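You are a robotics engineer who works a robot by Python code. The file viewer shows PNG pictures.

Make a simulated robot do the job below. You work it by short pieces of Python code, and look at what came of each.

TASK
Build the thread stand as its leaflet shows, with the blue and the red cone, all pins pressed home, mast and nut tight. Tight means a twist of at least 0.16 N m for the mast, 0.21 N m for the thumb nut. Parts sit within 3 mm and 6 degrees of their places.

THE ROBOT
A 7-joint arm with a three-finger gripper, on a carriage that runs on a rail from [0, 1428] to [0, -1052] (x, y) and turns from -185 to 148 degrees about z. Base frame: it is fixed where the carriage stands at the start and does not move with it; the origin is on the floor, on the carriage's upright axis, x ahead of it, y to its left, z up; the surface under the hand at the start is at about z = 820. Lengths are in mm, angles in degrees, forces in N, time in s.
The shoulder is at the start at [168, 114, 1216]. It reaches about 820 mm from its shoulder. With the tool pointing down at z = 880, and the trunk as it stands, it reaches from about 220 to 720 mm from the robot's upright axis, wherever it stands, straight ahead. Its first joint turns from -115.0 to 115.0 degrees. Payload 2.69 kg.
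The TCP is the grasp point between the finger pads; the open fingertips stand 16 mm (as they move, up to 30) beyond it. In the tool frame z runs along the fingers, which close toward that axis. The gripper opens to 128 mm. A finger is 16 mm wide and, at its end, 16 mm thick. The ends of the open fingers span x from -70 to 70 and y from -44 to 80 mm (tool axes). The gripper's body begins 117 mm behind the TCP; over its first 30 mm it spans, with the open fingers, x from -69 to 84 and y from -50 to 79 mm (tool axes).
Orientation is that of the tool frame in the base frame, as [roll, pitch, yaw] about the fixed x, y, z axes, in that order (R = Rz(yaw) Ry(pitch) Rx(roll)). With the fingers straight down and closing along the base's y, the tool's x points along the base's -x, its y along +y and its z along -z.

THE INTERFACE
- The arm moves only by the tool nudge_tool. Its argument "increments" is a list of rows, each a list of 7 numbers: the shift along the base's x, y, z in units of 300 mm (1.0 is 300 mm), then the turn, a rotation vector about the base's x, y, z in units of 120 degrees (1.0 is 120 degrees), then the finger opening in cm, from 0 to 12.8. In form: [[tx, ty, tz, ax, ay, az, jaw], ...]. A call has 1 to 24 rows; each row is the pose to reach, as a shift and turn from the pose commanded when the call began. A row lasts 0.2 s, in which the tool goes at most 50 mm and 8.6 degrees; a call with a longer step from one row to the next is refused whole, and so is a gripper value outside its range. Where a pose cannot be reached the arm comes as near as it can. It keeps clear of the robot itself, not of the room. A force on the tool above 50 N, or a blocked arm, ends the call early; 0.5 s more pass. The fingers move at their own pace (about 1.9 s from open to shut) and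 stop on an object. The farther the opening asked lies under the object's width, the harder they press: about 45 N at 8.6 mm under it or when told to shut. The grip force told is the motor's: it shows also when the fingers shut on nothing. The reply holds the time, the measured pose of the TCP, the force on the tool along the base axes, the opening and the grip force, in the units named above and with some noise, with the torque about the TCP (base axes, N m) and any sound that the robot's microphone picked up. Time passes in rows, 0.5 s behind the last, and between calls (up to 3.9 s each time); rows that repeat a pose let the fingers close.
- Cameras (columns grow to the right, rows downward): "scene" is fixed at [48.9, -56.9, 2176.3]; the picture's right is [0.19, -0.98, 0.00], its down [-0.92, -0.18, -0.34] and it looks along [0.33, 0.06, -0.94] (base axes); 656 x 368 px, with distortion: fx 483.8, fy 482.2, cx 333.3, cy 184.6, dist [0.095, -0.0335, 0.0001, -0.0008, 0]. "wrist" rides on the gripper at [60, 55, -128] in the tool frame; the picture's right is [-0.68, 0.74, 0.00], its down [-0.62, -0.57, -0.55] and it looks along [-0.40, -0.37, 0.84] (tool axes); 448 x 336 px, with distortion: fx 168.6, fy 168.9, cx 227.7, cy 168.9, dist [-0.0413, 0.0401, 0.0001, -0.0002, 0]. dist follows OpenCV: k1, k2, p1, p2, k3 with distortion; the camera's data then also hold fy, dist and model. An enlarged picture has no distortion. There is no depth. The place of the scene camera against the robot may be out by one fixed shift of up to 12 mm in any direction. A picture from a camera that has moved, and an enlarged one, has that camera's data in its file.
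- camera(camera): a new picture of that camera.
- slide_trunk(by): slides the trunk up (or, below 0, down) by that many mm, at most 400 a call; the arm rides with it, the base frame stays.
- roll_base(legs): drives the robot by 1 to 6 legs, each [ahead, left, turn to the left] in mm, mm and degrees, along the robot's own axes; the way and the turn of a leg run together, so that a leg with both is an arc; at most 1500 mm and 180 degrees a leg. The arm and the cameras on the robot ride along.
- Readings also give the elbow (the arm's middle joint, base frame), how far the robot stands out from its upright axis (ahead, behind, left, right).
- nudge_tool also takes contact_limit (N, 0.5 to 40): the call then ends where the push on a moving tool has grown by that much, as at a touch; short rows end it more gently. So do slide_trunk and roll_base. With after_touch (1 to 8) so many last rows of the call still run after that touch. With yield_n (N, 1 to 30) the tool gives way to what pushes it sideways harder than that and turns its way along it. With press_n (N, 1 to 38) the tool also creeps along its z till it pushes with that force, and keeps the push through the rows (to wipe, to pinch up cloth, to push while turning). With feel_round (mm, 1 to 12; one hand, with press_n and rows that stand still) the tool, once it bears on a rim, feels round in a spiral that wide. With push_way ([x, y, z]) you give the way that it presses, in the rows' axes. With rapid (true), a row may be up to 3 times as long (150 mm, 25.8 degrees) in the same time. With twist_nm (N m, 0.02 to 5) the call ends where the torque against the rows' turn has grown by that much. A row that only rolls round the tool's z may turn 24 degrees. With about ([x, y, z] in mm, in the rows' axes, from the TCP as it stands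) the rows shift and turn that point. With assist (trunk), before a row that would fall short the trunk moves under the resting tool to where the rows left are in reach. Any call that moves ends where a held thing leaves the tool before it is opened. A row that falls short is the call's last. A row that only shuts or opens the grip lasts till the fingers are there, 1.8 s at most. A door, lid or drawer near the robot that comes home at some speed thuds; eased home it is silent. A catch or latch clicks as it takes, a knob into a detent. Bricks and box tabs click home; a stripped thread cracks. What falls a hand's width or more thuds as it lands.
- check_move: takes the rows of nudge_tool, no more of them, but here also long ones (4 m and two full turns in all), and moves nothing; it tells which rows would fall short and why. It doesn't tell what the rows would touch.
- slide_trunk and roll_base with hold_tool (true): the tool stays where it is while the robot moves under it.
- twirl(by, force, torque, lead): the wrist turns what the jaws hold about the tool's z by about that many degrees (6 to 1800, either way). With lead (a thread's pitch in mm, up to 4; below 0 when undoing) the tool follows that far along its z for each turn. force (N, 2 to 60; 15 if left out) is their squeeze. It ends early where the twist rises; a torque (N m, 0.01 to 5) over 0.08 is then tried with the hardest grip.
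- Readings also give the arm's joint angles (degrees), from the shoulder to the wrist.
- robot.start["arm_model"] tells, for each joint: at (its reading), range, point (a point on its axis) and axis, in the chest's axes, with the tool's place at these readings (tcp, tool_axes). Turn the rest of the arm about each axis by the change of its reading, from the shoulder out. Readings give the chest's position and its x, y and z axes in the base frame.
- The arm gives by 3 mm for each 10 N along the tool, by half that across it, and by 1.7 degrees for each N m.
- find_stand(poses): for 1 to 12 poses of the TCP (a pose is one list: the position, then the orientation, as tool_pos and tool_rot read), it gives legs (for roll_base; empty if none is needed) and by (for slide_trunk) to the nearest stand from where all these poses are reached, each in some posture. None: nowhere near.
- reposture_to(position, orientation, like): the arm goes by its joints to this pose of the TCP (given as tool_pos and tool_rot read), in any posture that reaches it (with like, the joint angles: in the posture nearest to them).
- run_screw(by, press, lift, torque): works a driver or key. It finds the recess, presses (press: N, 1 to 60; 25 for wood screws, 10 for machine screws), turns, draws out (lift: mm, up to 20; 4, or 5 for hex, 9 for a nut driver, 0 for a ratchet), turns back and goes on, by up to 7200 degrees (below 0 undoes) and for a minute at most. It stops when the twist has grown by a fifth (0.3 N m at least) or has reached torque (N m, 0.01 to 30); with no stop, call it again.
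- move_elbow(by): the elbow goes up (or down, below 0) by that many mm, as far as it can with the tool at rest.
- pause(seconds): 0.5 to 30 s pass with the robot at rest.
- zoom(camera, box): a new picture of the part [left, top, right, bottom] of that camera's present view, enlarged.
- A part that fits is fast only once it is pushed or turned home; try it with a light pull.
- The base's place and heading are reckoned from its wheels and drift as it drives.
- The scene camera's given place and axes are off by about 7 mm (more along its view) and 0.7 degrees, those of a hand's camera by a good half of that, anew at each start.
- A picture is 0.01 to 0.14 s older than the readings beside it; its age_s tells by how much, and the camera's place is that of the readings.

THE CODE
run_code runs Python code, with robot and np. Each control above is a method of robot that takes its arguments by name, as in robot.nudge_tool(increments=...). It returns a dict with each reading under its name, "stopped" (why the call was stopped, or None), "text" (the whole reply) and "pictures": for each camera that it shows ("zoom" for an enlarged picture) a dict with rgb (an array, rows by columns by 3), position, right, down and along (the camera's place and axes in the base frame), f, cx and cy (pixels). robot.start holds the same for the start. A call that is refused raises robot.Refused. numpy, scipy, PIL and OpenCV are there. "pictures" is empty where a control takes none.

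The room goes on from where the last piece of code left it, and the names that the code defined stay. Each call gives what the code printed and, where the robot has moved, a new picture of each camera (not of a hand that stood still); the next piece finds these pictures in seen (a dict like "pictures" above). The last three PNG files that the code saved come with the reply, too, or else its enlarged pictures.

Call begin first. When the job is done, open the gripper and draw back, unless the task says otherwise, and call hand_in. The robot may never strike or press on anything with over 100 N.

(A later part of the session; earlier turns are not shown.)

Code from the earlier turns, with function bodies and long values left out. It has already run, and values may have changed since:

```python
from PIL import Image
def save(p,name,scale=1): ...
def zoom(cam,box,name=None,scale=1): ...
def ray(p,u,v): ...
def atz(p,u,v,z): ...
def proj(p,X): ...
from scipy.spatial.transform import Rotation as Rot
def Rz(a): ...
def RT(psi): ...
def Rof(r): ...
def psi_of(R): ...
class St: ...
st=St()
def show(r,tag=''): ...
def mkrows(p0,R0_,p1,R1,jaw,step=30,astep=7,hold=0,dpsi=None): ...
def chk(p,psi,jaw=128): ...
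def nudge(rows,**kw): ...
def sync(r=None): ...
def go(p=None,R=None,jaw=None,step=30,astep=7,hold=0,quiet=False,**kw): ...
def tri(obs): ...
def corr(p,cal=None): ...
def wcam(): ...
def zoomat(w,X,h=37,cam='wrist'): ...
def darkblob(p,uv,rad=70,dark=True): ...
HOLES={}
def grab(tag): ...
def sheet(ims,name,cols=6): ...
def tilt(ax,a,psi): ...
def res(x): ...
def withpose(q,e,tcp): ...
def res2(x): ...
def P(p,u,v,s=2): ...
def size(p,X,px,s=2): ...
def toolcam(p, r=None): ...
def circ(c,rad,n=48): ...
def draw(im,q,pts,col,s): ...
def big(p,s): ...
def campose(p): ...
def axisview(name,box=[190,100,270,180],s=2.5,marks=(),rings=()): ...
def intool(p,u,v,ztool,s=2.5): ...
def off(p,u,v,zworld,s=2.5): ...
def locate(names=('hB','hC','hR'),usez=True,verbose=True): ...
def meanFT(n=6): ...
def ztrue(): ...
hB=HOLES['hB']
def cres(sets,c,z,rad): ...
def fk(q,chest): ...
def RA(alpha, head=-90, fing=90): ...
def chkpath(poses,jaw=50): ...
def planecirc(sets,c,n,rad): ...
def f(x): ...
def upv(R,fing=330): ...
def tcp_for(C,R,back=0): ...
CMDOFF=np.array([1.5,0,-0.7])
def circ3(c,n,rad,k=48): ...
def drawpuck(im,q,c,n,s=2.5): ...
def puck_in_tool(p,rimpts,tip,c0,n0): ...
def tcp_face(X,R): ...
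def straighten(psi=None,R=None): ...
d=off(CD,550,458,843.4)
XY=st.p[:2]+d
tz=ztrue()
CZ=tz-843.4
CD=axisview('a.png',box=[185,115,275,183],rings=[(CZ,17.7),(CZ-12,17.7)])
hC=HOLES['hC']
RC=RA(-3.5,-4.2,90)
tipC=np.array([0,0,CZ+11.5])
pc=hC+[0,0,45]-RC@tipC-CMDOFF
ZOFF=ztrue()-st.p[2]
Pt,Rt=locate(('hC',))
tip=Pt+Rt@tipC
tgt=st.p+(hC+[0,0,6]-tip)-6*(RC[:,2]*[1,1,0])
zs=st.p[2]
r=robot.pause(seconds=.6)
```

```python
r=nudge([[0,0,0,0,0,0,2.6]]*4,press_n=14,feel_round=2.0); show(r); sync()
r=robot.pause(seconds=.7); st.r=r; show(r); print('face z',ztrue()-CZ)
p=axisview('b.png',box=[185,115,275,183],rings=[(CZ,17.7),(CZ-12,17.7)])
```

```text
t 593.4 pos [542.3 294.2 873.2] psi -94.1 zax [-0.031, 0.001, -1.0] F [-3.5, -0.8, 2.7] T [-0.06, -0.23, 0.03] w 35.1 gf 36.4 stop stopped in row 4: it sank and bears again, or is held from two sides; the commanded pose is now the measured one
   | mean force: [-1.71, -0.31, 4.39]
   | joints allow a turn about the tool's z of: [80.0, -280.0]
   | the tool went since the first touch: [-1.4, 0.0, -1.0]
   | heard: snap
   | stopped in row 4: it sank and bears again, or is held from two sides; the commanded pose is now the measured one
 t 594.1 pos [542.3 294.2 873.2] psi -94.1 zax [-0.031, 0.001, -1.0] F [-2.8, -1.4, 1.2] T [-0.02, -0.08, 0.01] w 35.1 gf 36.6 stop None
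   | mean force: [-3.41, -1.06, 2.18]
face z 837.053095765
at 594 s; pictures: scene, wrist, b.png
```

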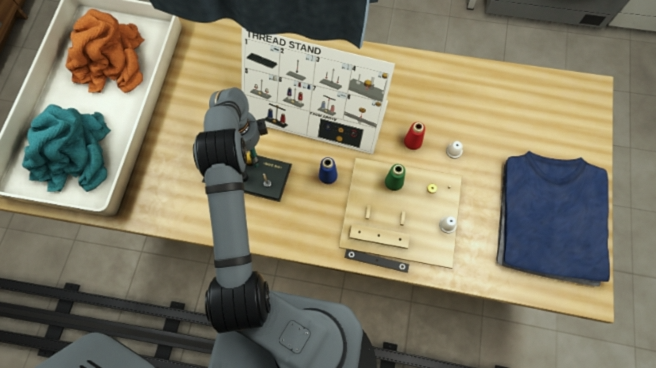

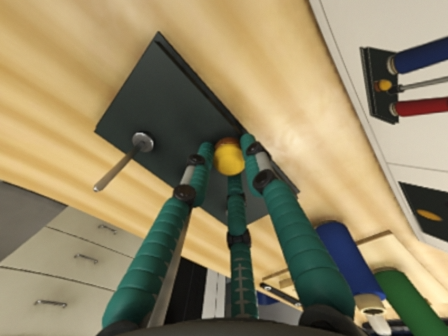

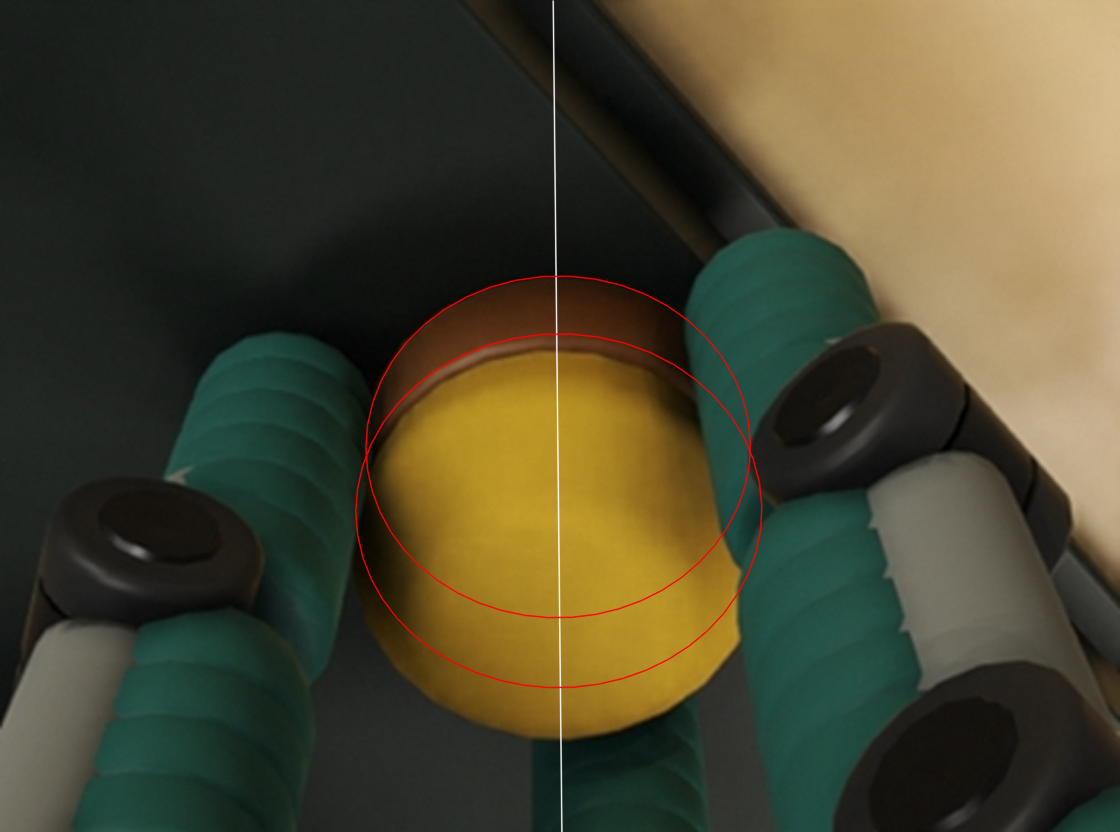

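```python
r=go(st.p+[0,0,2.2],step=0.6,hold=3)
r=go(st.p+[0,0,-1.2],step=0.6,hold=1,quiet=True)
r=go(jaw=50,hold=3); sync()
r=go(st.p+[3,0,3],R=RA(-4,-4.2,90),step=1,astep=0.7,contact_limit=3)
r=go(st.p+[6,0,60],step=8,contact_limit=3); r=robot.pause(seconds=.5); st.r=r
w=wcam(); p=zoomat(w,hC+[0,0,12],h=45); im=big(p,2.5); drawpuck(im,corr(p),hC,np.array([0,0,-1.])); Image.fromarray(im).save('a.png')
r=go([560,293,1120],step=20,contact_limit=3)
go([470,-100,1120],R=0,jaw=60,step=35,quiet=True)
go([455.5,-305.2,1000],R=0,step=25,quiet=True)
r=go([455.5,-305.2,940],step=15,contact_limit=3); r=robot.pause(seconds=.5); st.r=r
straighten(0); r=robot.pause(seconds=.5); st.r=r; show(r); print(r['joint angles'])
tz=ztrue(); ZOFF=tz-st.p[2]; print(tz)
HA=axisview('b.png',box=[180,100,280,175],rings=[(tz-874,12),(tz-828,24)])
zoom('scene',[195,130,305,210],'c.png',1.6)
```

```text
t 595.5 pos [542.3 294.2 873.2] psi -94.0 zax [-0.033, -0.001, -0.999] F [-3.2, -0.1, -4.2] T [0.0, -0.08, 0.02] w 35.1 gf 36.4 stop None
   | mean force: [-3.37, -1.06, -2.37]
   | joints allow a turn about the tool's z of: [80.0, -280.0]
 t 597.6 pos [544.2 292.4 874.6] psi -94.0 zax [-0.044, -0.002, -0.999] F [0.8, 0.1, 0.0] T [0.02, -0.01, 0.01] w 50.0 gf 0.1 stop None
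   | mean force: [-0.88, -0.13, 0.05]
   | joints allow a turn about the tool's z of: [80.0, -280.0]
 t 598.9 pos [547.3 295.4 877.3] psi -93.9 zax [-0.061, 0.002, -0.998] F [0.6, 0.3, -0.7] T [0.03, 0.0, -0.01] w 50.0 gf 0.0 stop None
   | joints allow a turn about the tool's z of: [80.0, -280.0]
 t 601.7 pos [552.6 293.7 937.6] psi -94.0 zax [-0.059, 0.002, -0.998] F [0.5, -0.3, 0.3] T [0.02, 0.01, 0.02] w 50.0 gf 0.1 stop None
   | joints allow a turn about the tool's z of: [80.0, -280.0]
 t 610.0 pos [ 561.6  293.3 1118.8] psi -94.0 zax [-0.059, 0.004, -0.998] F [-0.5, 0.3, 0.2] T [0.03, 0.02, -0.02] w 50.0 gf 0.2 stop None
   | joints allow a turn about the tool's z of: [120.0, -270.0]
 t 618.8 pos [ 455.2 -303.9  939.3] psi -0.2 zax [-0.003, 0.007, -1.0] F [0.2, -0.5, -0.2] T [-0.02, -0.01, 0.0] w 60.0 gf 0.1 stop None
   | joints allow a turn about the tool's z of: [240.0, -110.0]
 t 620.2 pos [ 455.1 -303.6  939.3] psi 0.2 zax [0.0, -0.003, -1.0] F [-0.1, -0.3, -0.3] T [0.0, -0.01, 0.0] w 60.0 gf 0.2 stop None
   | mean force: [0.11, 0.09, 0.3]
[-6.7, 59.8, 46.1, 96.4, -11.6, 43.4, -64.5]
937.904242385
at 620 s; pictures: scene, wrist, a.png, b.png, c.png
```

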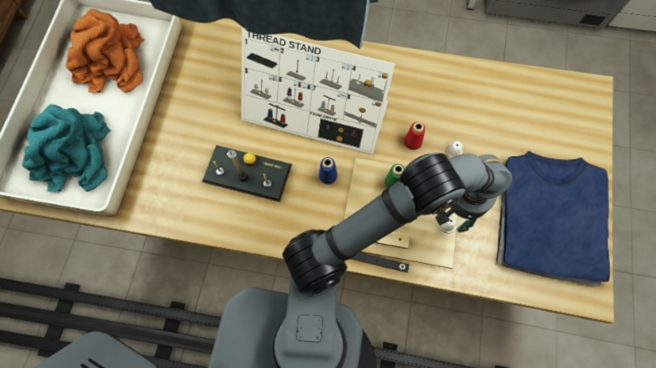

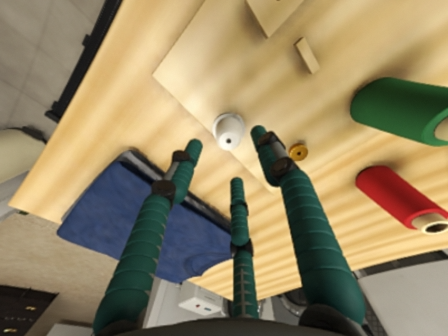

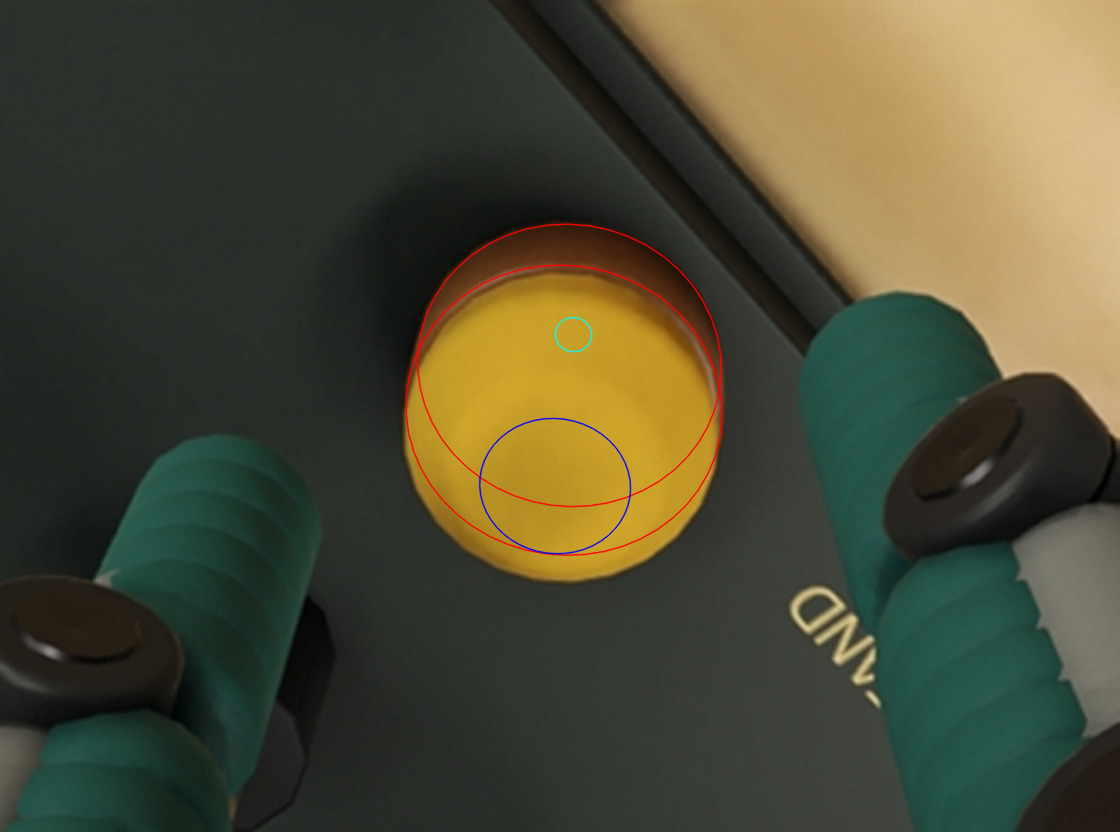

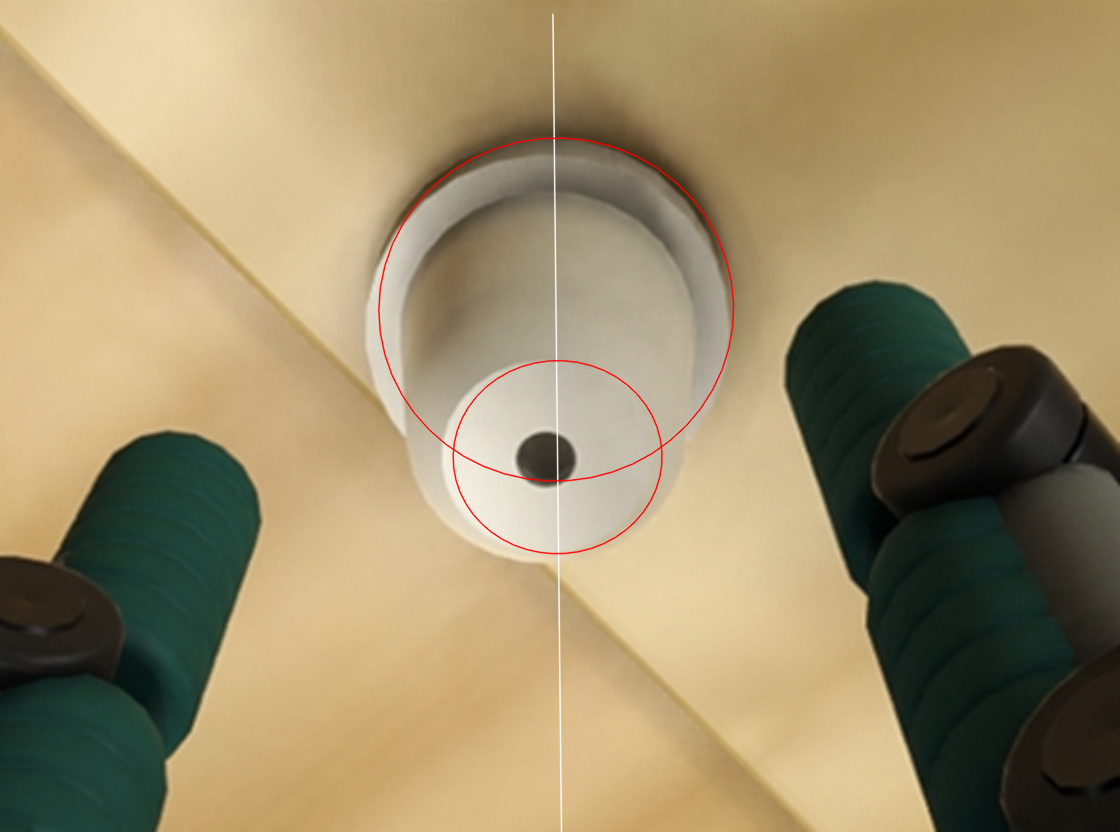

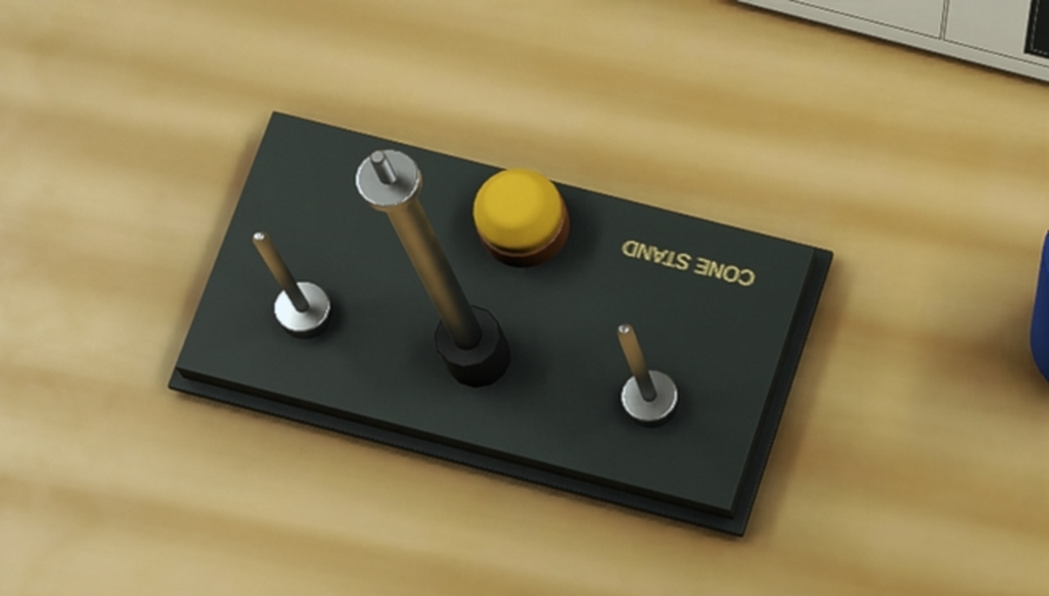

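```python
d=off(HA,546,459,874); print(d)
XY=st.p[:2]+d
r=go([*XY,868-ZOFF],jaw=54,step=8,contact_limit=3); r=robot.pause(seconds=.5); st.r=r
tz=ztrue(); HZ=tz-828; print(tz)
p=axisview('a.png',box=[180,115,280,190],rings=[(tz-874,12),(tz-828,24),(tz-874,3.5)])
go(jaw=42,hold=1,quiet=True); r=go(jaw=31,hold=3)
r=go(st.p+[0,0,30],step=5,contact_limit=6); r=robot.pause(seconds=.7); st.r=r; show(r)
HB=axisview('b.png',box=[180,115,280,190],rings=[(tz-874,12),(tz-828,24),(tz-874,3.5)])
print(chkpath([((455,-305,1100),RT(0)),((480,0,1100),RT(80)),((480,226,1100),RT(165)),((480,226,885),RT(165))],31))
print(chkpath([((455,-305,1100),RT(0)),((480,0,1100),RT(-80)),((480,226,1100),RT(-170)),((480,226,885),RT(-170))],31))
```

```text
[-0.91 -0.88]
 t 623.5 pos [ 454.3 -304.2  870.7] psi 0.2 zax [0.0, -0.002, -1.0] F [-0.1, 0.0, -0.2] T [-0.02, -0.01, -0.02] w 54.1 gf 0.0 stop None
   | joints allow a turn about the tool's z of: [240.0, -120.0]
868.30629248
 t 626.6 pos [ 454.4 -304.6  870.4] psi 0.2 zax [0.0, -0.003, -1.0] F [-0.6, 0.6, 0.5] T [0.01, 0.0, 0.01] w 37.5 gf 28.9 stop None
   | mean force: [-0.04, -0.19, 0.27]
   | joints allow a turn about the tool's z of: [240.0, -120.0]
 t 628.3 pos [ 455.6 -304.8  899.1] psi 0.2 zax [0.0, -0.003, -1.0] F [0.0, 0.1, 0.1] T [-0.04, 0.03, -0.02] w 37.5 gf 28.4 stop None
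   | joints allow a turn about the tool's z of: [240.0, -120.0]
 t 629.0 pos [ 455.7 -304.9  899.1] psi 0.2 zax [0.0, -0.003, -1.0] F [0.0, 0.3, -0.4] T [0.0, -0.01, -0.05] w 37.5 gf 28.6 stop None
   | mean force: [-0.23, 0.02, -0.22]
every row is in reach
every row is in reach
at 629 s; pictures: scene, wrist, a.png, b.png
```

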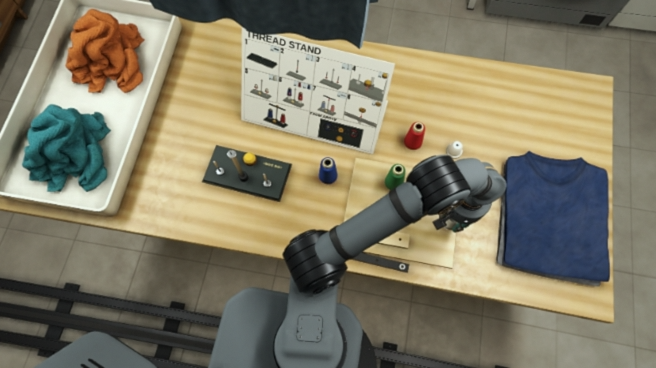

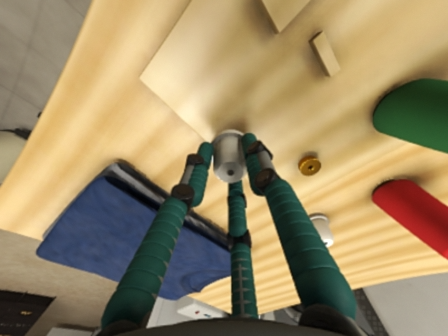

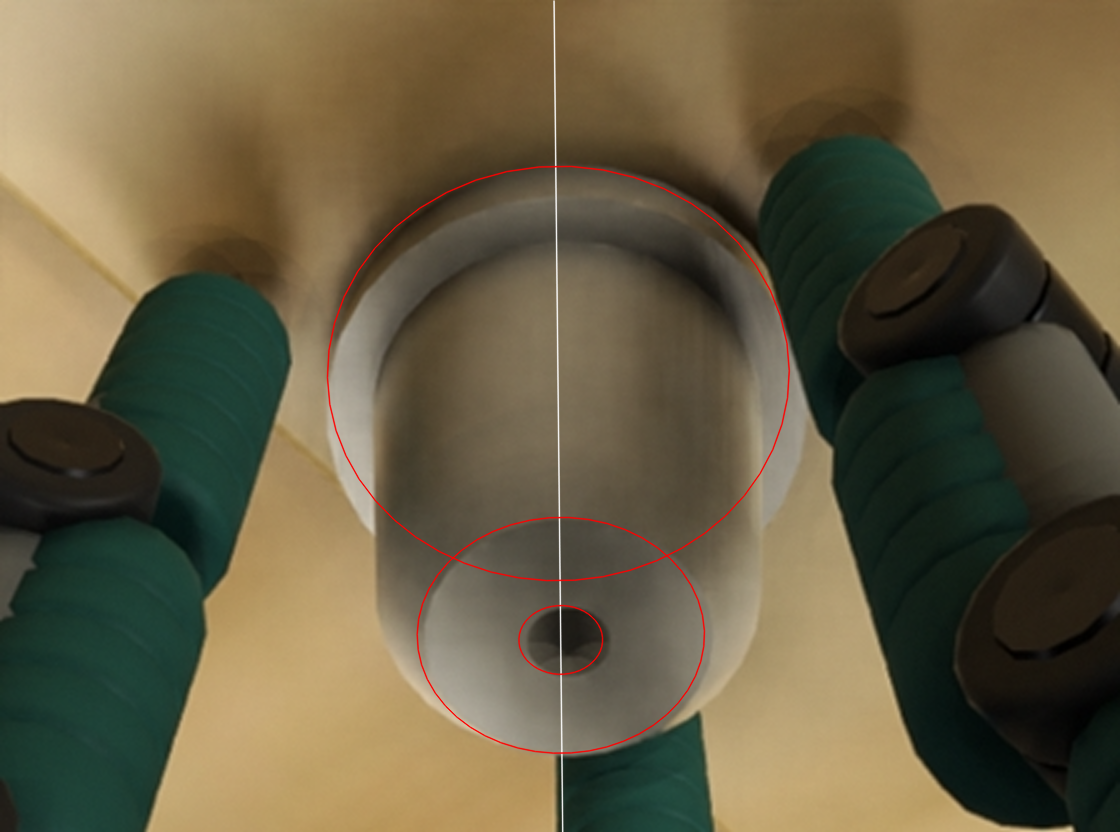

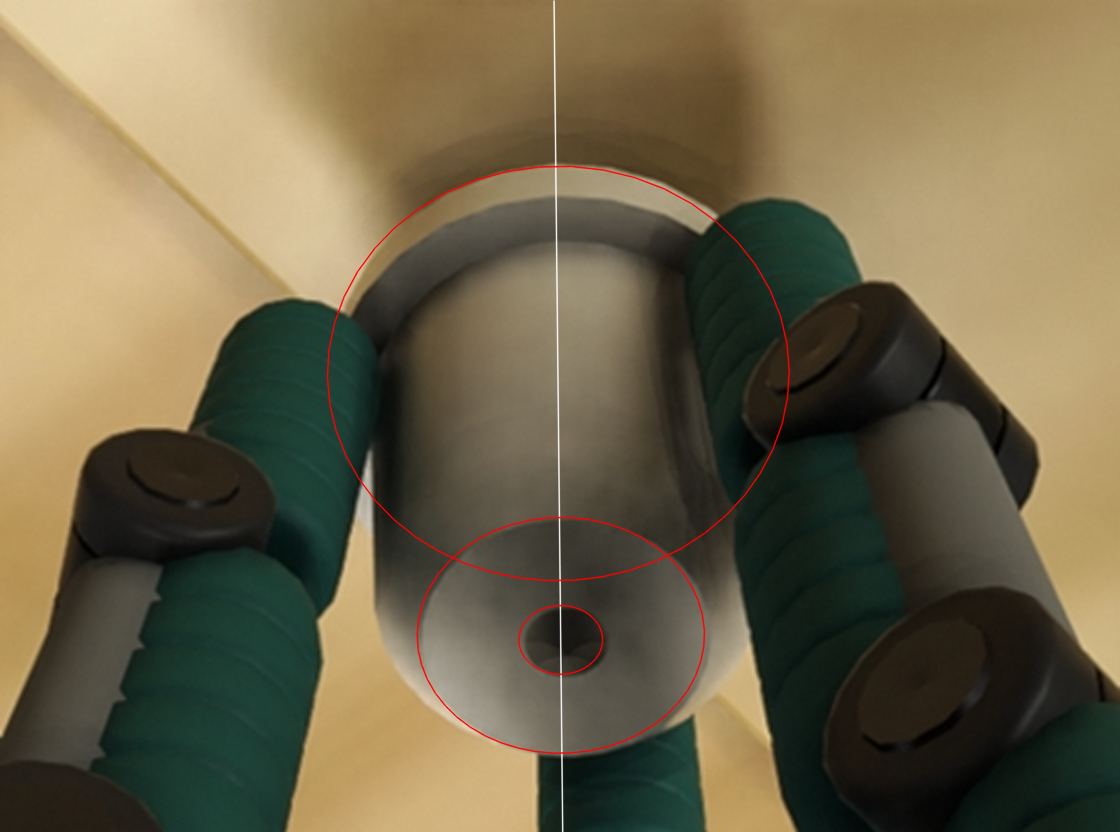

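```python
go([455,-305,1060],step=25,quiet=True)
go([470,-50,1100],R=80,step=30,quiet=True)
go([hB[0]-1.3,hB[1]-30,1100],R=165,step=30,quiet=True)
go([hB[0]-1.3,hB[1],1100],step=30,quiet=True)
r=go([hB[0]-1.3,hB[1],1040],step=15,contact_limit=3); r=robot.pause(seconds=.5); st.r=r; print(r['joint angles'])
tz=ztrue(); ZOFF=tz-st.p[2]; print(tz)
HC1=axisview('a.png',box=[190,90,270,150],rings=[(tz-846.7,10.9),(tz-919,3),(HZ,24)])
r=go([hB[0]-1.3,hB[1],975],step=15,contact_limit=3); r=robot.pause(seconds=.5); st.r=r; print(r['joint angles'])
tz=ztrue(); ZOFF=tz-st.p[2]; print(tz)
HC2=axisview('b.png',box=[190,90,270,150],rings=[(tz-846.7,10.9),(tz-919,3),(HZ,24)])
```

```text
t 641.7 pos [ 479.7  226.3 1040.4] psi 165.0 zax [-0.002, 0.0, -1.0] F [1.1, 0.9, 0.4] T [-0.01, -0.02, 0.0] w 37.5 gf 28.6 stop None
   | joints allow a turn about the tool's z of: [340.0, -20.0]
[-40.0, 17.2, 22.2, 114.5, -13.2, 50.6, -155.6]
1038.6636558650002
 t 645.2 pos [479.7 227.8 974.4] psi 164.9 zax [-0.003, 0.001, -1.0] F [-0.3, 0.4, 0.2] T [0.02, 0.0, -0.01] w 37.5 gf 28.4 stop None
   | joints allow a turn about the tool's z of: [340.0, -20.0]
[-40.5, 18.0, 31.4, 118.5, -8.8, 35.0, -151.5]
972.786093825
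at 646 s; pictures: scene, wrist, a.png, b.png
```

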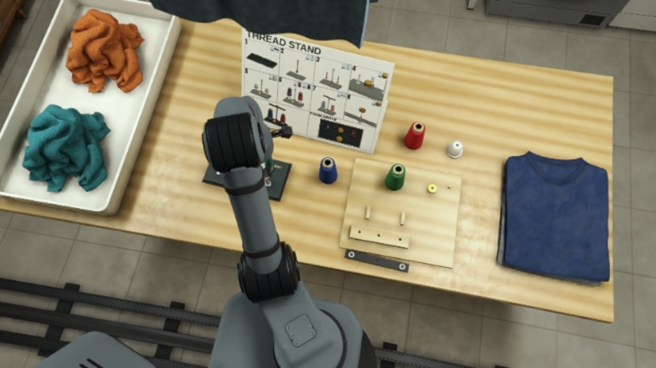

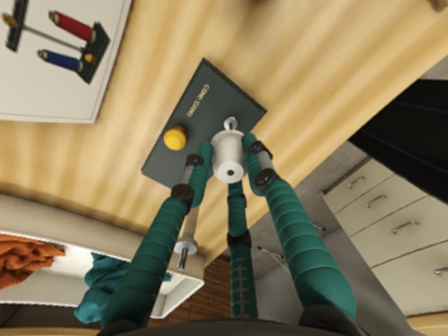

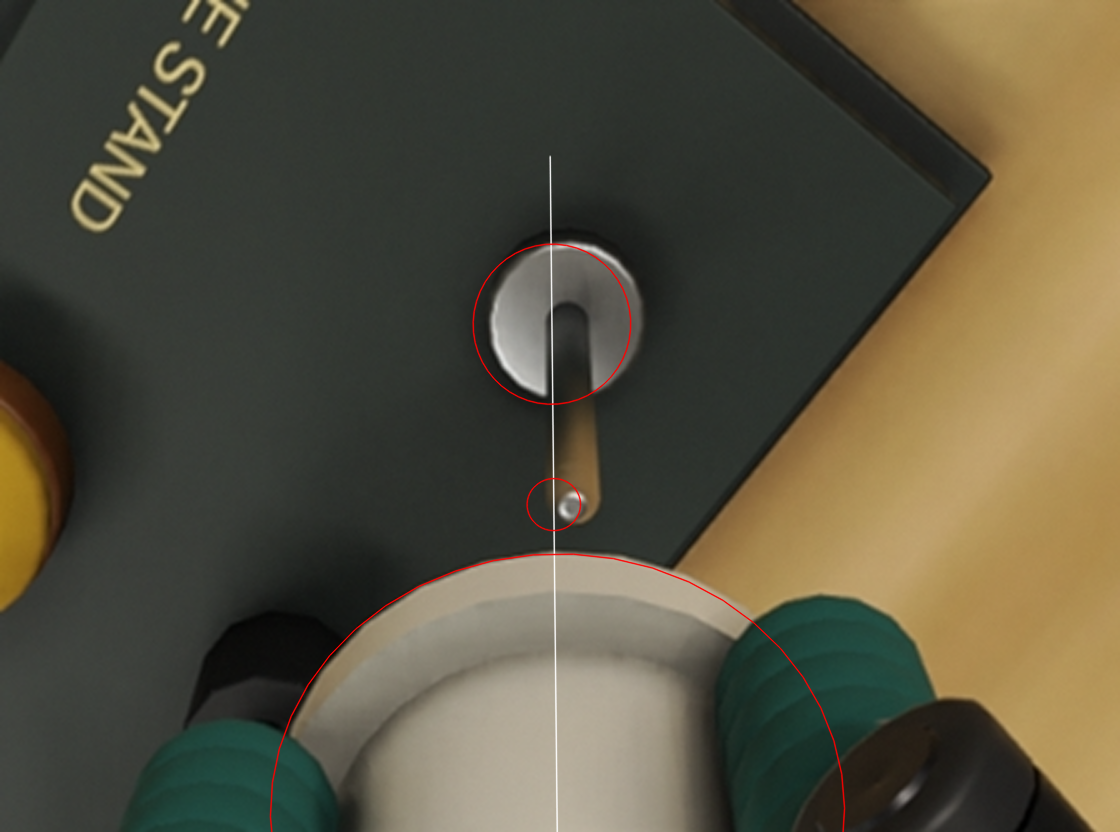

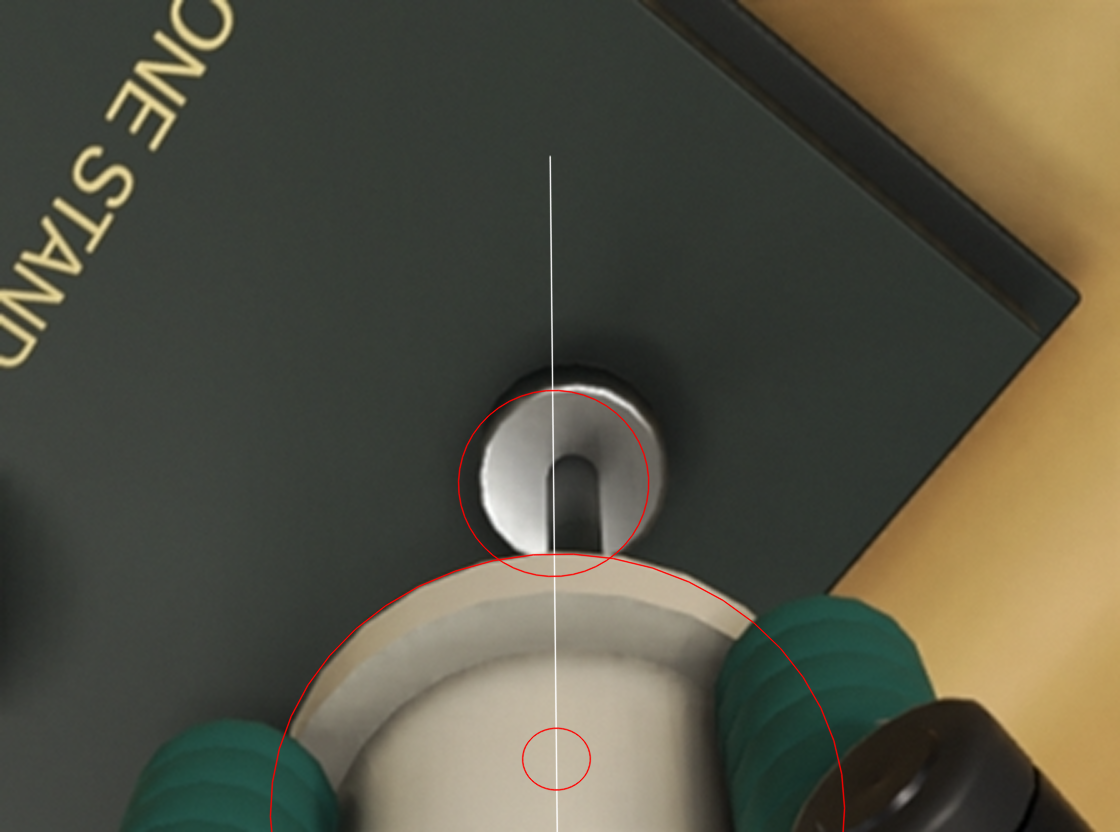

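```python
d=off(HC2,574,476,846.7); print(d)
XY=st.p[:2]+d
r=go([*XY,968],step=3,contact_limit=3); r=robot.pause(seconds=.5); st.r=r
tz=ztrue()
HC2=axisview('a.png',box=[190,90,270,150],rings=[(tz-846.7,10.9),(HZ,24)])
r=go([*XY,948],step=1,contact_limit=3)
if not r['stopped']:
    r=go([*XY,900],step=2.5,contact_limit=3)
if not r['stopped']:
    r=go([*XY,880],step=1,contact_limit=3)
r=robot.pause(seconds=.6); st.r=r; show(r); tz=ztrue(); print('holder bottom',tz-HZ)
p=axisview('b.png',box=[170,115,290,205],rings=[(HZ-46,12),(HZ,24),(HZ-46,3.5)])
```

```text
[-1.44 -2.2 ]
 t 646.8 pos [480.2 225.8 966.7] psi 164.9 zax [-0.003, 0.001, -1.0] F [0.2, -0.1, 0.0] T [0.0, 0.02, -0.01] w 37.5 gf 28.5 stop None
   | joints allow a turn about the tool's z of: [340.0, -20.0]
STOP t 650.4 pos [479.7 226.5 956.4] psi 165.0 zax [-0.003, 0.001, -1.0] F [-0.2, 0.2, -1.3] T [0.01, 0.04, 0.0] w 37.5 gf 28.9 stop stopped in row 13: the force on the tool changed by as much as was asked; the commanded pose now lies on the row's line, as far along as the tool got
   | joints allow a turn about the tool's z of: [340.0, -30.0]
   | stopped in row 13: the force on the tool changed by as much as was asked; the commanded pose now lies on the row's line, as far along as the tool got
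 t 651.0 pos [479.5 226.3 956.4] psi 165.0 zax [0.003, 0.003, -1.0] F [1.4, 1.8, -0.4] T [0.09, -0.01, 0.05] w 37.5 gf 28.4 stop None
   | mean force: [-0.16, 1.23, -0.2]
holder bottom 914.7540020299998
at 651 s; pictures: scene, wrist, a.png, b.png
```

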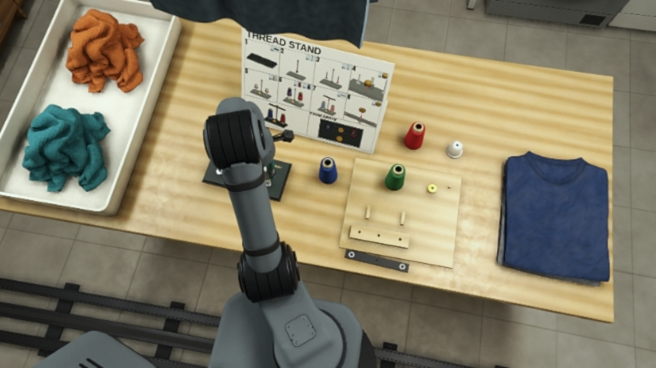

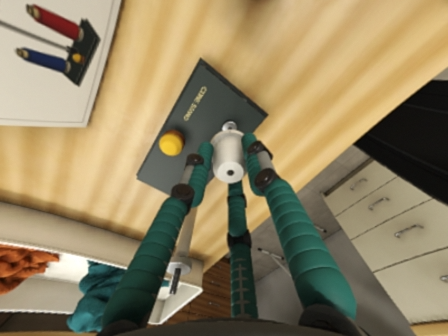

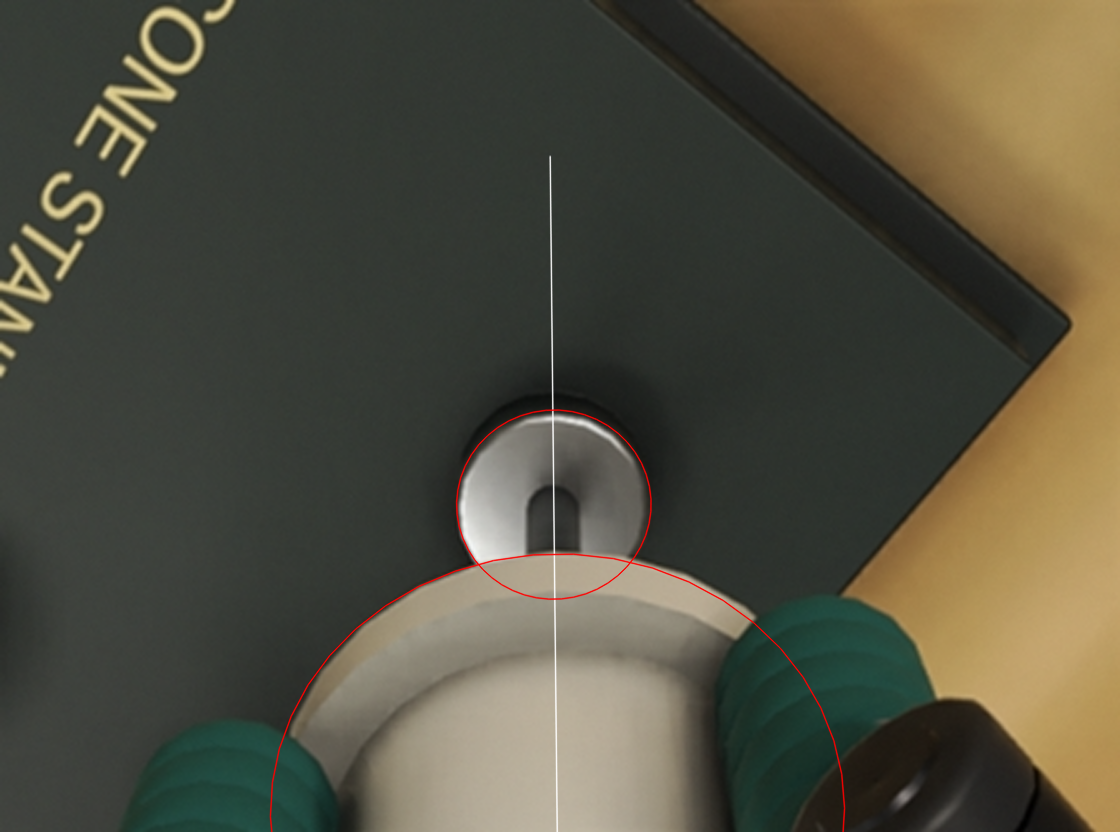

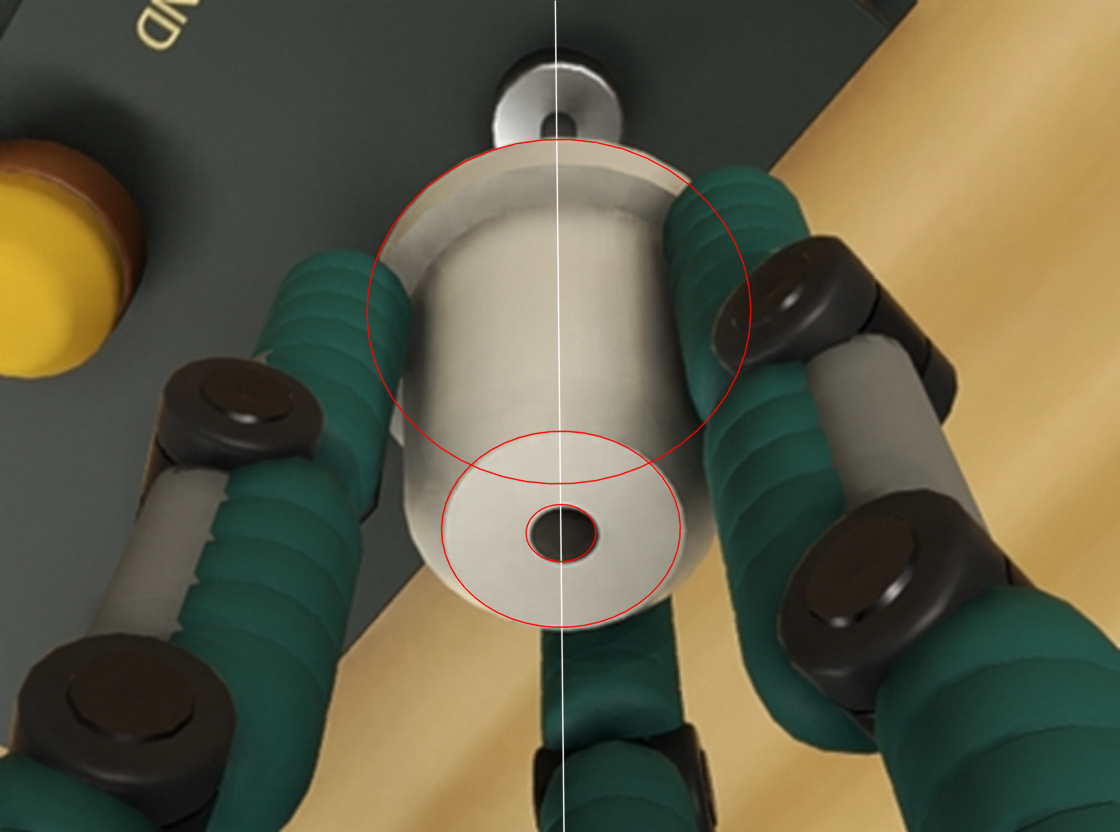

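```python
XY=st.p[:2]+[0,0.3]
r=go([*XY,900],step=2.5,contact_limit=6)
if not r['stopped']:
    r=go([*XY,880],step=1,contact_limit=6)
r=robot.pause(seconds=.6); st.r=r; show(r); tz=ztrue(); print('holder bottom',tz-HZ)
p=axisview('b.png',box=[160,115,300,220],rings=[(HZ-46,12),(HZ,24),(HZ-46,3.5)])
```

```text
t 655.9 pos [480.  227.3 900.8] psi 165.0 zax [-0.002, 0.0, -1.0] F [-0.4, 0.3, 0.1] T [-0.01, -0.01, -0.03] w 37.5 gf 28.5 stop None
   | joints allow a turn about the tool's z of: [340.0, -30.0]
STOP t 659.6 pos [479.5 225.8 888.3] psi 165.0 zax [-0.002, 0.0, -1.0] F [0.3, 0.5, -0.3] T [0.05, -0.01, 0.01] w 37.5 gf 28.6 stop stopped in row 16: the force on the tool changed by as much as was asked; the commanded pose now lies on the row's line, as far along as the tool got
   | joints allow a turn about the tool's z of: [340.0, -30.0]
   | stopped in row 16: the force on the tool changed by as much as was asked; the commanded pose now lies on the row's line, as far along as the tool got
 t 660.2 pos [479.5 225.8 888.3] psi 165.0 zax [-0.002, 0.0, -1.0] F [0.7, -0.1, 0.8] T [0.0, 0.01, 0.01] w 37.5 gf 28.7 stop None
   | mean force: [-0.21, 0.62, -0.3]
holder bottom 846.581642875
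at 660 s; pictures: scene, wrist, b.png
```

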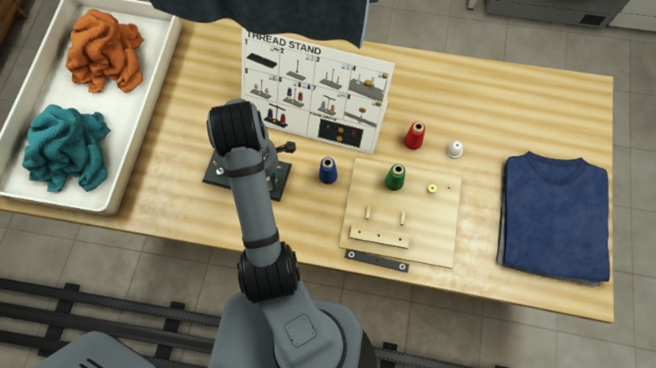

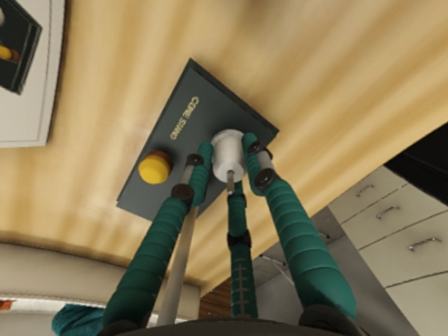

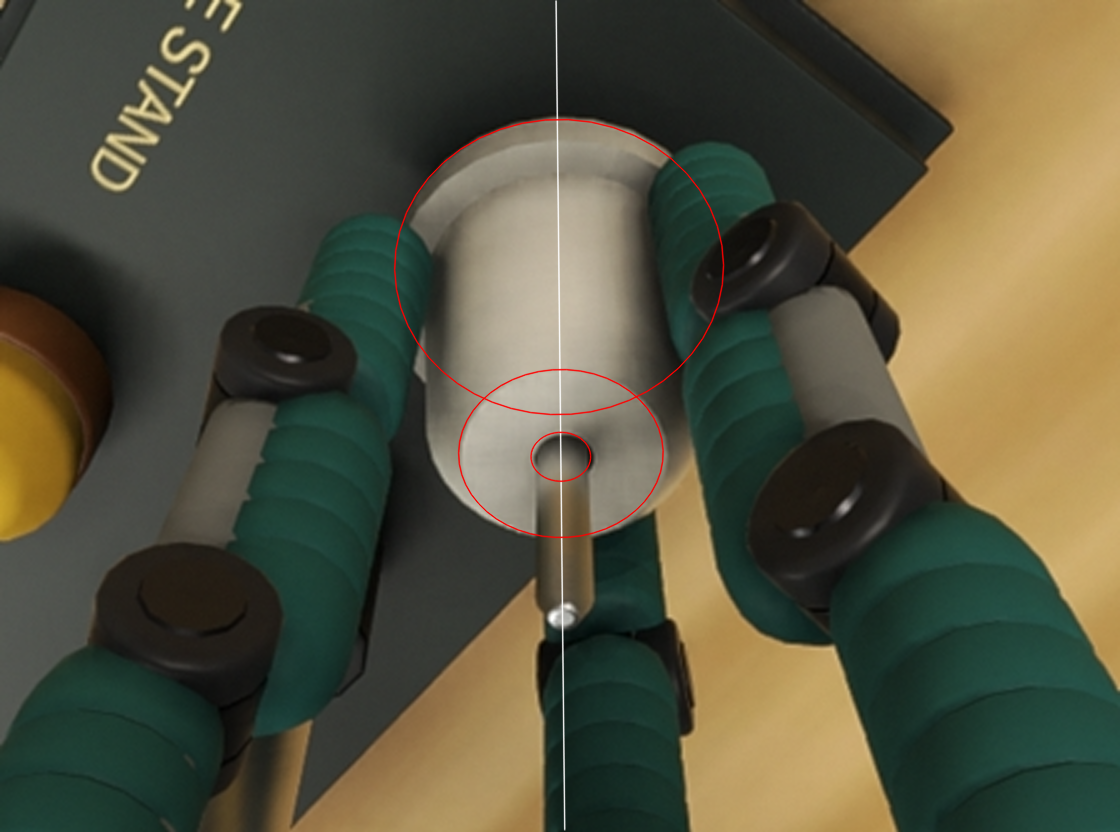

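```python
r=go(jaw=50,hold=3)
r=go([st.p[0],st.p[1],960],step=10,contact_limit=3)
r=go([st.p[0],st.p[1]-10,1100],step=20,contact_limit=3)
go([500,50,1100],R=80,step=30,quiet=True)
r=go([560,-250,1060],R=0,jaw=54,step=30); print(r['joint angles'])
print(chkpath([((691.5,-299.4,1000),RT(0)),((691.5,-299.4,860),RT(0))]))
print(robot.find_stand(poses=[[691.5,-299.4,860,180,0,180],[691.5,-299.4,1000,180,0,180]])['text'])
```

```text
t 661.3 pos [479.5 225.8 888.3] psi 165.0 zax [-0.002, 0.0, -1.0] F [0.0, 0.2, 1.0] T [0.01, 0.0, -0.03] w 50.1 gf 0.1 stop None
   | mean force: [-0.04, -0.12, -0.03]
   | joints allow a turn about the tool's z of: [340.0, -30.0]
 t 664.6 pos [479.2 226.2 959.6] psi 165.0 zax [-0.002, 0.0, -1.0] F [0.3, 0.3, -0.5] T [0.0, -0.02, -0.03] w 50.1 gf 0.1 stop None
   | joints allow a turn about the tool's z of: [340.0, -30.0]
 t 670.7 pos [ 479.4  215.3 1100.7] psi 165.1 zax [-0.002, 0.0, -1.0] F [0.2, -0.2, 0.2] T [-0.01, 0.0, 0.0] w 50.1 gf 0.1 stop None
   | joints allow a turn about the tool's z of: [350.0, -20.0]
 t 677.0 pos [ 559.  -250.3 1060. ] psi 0.2 zax [-0.002, -0.0, -1.0] F [0.4, -0.1, 0.1] T [0.03, -0.01, 0.02] w 53.8 gf 0.1 stop None
   | joints allow a turn about the tool's z of: [240.0, -120.0]
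[-4.5, 42.1, 39.1, 77.8, -20.8, 74.3, -58.5]
would fall short: row 1, 2 (row 1: the arm is stretched; short by 24.0 mm and 0.0 degrees; no clear posture reaches the last pose from here; it does with the tool turned by [0.0, -15.0, 0.0] degrees about the base axes; with assist the robot looks for a place from which the rows are in reach)
legs: [[0.1, -299.8, 0.0]]
by: 0.0
at 677 s; pictures: scene, wrist
```

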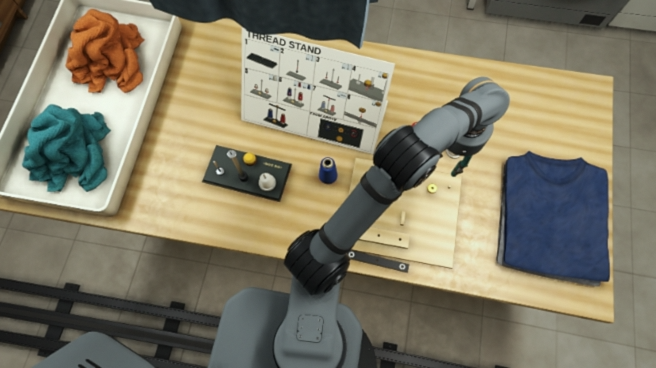

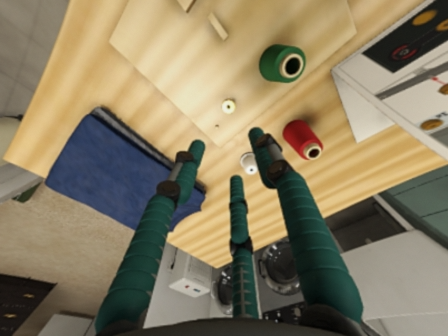

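```python
r=robot.roll_base(legs=[[0,-260,0]]); st.r=r; print(r['text']); r=robot.pause(seconds=.5); st.r=r; sync()
print(chkpath([((691.5,-299.4,1000),RT(0)),((691.5,-299.4,860),RT(0))]))
go([691.5,-299.4,1020],R=0,step=25,quiet=True)
r=go([691.5,-299.4,935],step=15,contact_limit=3); r=robot.pause(seconds=.5); st.r=r; show(r); print(r['joint angles'])
tz=ztrue(); ZOFF=tz-st.p[2]; print(tz)
HA=axisview('b.png',box=[180,100,280,175],rings=[(tz-865.8,12),(tz-819.8,24)])
```

```text
time: 679.2
tool_pos: [559.7, -509.7, 1059.2]
tool_rot: [-180.0, -0.1, -179.8]
ft_force: [0.3, -0.6, 0.1]
torque: [0.0, 0.0, 0.0]
width: 53.8
grasp_force: 0.1
joint angles: [-4.5, 42.1, 39.1, 77.8, -20.8, 74.4, -58.5]
elbow: [382.3, -373.9, 1414.0]
trunk travel left (down, up): [-830.0, 160.0]
robot x, y, heading: [1.8, -258.5, 0.1]
stands out: [629.0, 218.0, 1895.0, 1005.0]
chest position: [-0.8, -258.3, 1213.4]
chest axes: [[1.0, -0.0002, 0.0], [0.0002, 1.0, 0.0007], [0.0, -0.0007, 1.0]]
every row is in reach
 t 686.1 pos [ 690.3 -298.5  934.2] psi 0.2 zax [-0.002, -0.002, -1.0] F [-0.1, -0.5, -0.3] T [0.01, 0.03, -0.02] w 53.8 gf 0.1 stop None
   | joints allow a turn about the tool's z of: [210.0, -150.0]
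 t 686.6 pos [ 690.3 -298.4  934.7] psi 0.2 zax [0.0, -0.002, -1.0] F [-0.5, -0.5, -0.8] T [0.02, 0.01, 0.02] w 53.8 gf 0.0 stop None
   | mean force: [0.2, -0.34, 0.33]
[-15.6, 25.5, 62.8, 60.2, -18.3, 66.9, -28.3]
933.5508569350001
at 687 s; pictures: scene, wrist, b.png
```

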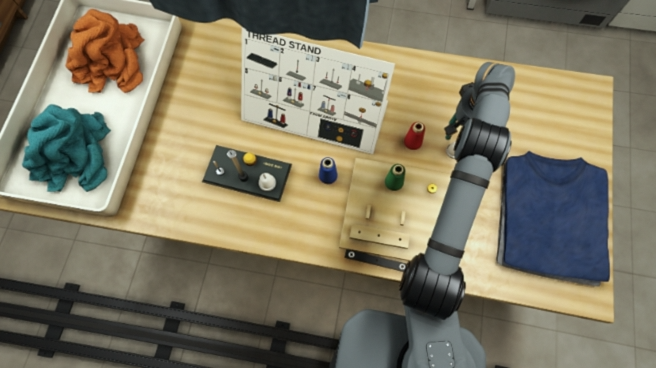

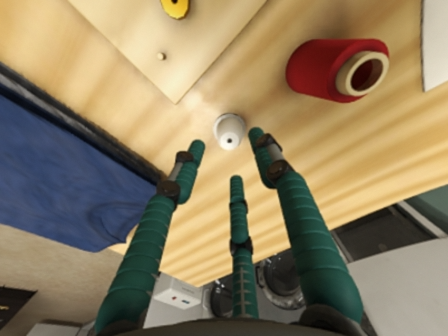

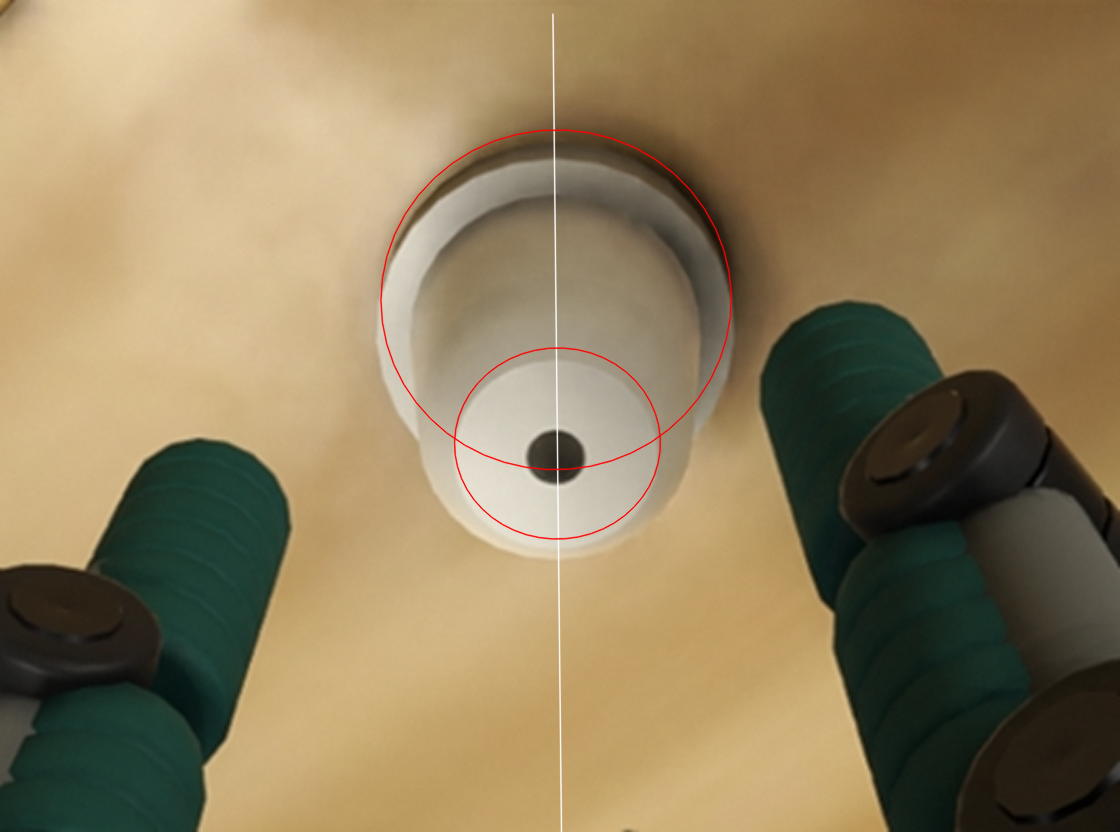

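```python
d=off(HA,556,457,865.8); print(d)
XY=st.p[:2]+d
r=go([*XY,860-ZOFF],jaw=54,step=8,contact_limit=3); r=robot.pause(seconds=.5); st.r=r
tz=ztrue(); HZ=tz-819.8; print(tz)
p=axisview('a.png',box=[180,115,280,190],rings=[(HZ-46,12),(HZ,24),(HZ-46,3.5)])
go(jaw=42,hold=1,quiet=True); r=go(jaw=31,hold=3)
r=go(st.p+[0,0,30],step=5,contact_limit=6); r=robot.pause(seconds=.7); st.r=r; show(r)
HB=axisview('b.png',box=[180,115,280,190],rings=[(HZ-46,12),(HZ,24),(HZ-46,3.5)])
```

```text
[ 0.97 -1.01]
 t 690.1 pos [ 691.3 -300.8  861. ] psi 0.2 zax [0.0, -0.002, -1.0] F [0.2, -0.8, 0.1] T [0.01, 0.01, 0.0] w 53.8 gf 0.1 stop None
   | joints allow a turn about the tool's z of: [210.0, -150.0]
859.95085891
 t 692.7 pos [ 691.1 -300.5  860.6] psi 0.2 zax [0.0, -0.002, -1.0] F [0.2, 0.6, -0.2] T [-0.04, 0.01, -0.01] w 36.9 gf 25.7 stop None
   | mean force: [-0.1, 0.01, 0.01]
   | joints allow a turn about the tool's z of: [210.0, -150.0]
 t 694.4 pos [ 692.  -301.2  890.8] psi 0.3 zax [0.0, -0.002, -1.0] F [0.2, -0.3, -0.6] T [-0.01, 0.0, -0.03] w 36.9 gf 25.6 stop None
   | joints allow a turn about the tool's z of: [210.0, -150.0]
 t 695.1 pos [ 692.  -301.3  891.2] psi 0.2 zax [0.0, -0.002, -1.0] F [0.3, -0.6, -0.5] T [0.01, -0.01, -0.01] w 36.9 gf 25.3 stop None
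   | mean force: [0.15, -0.36, -0.28]
at 695 s; pictures: scene, wrist, a.png, b.png
```

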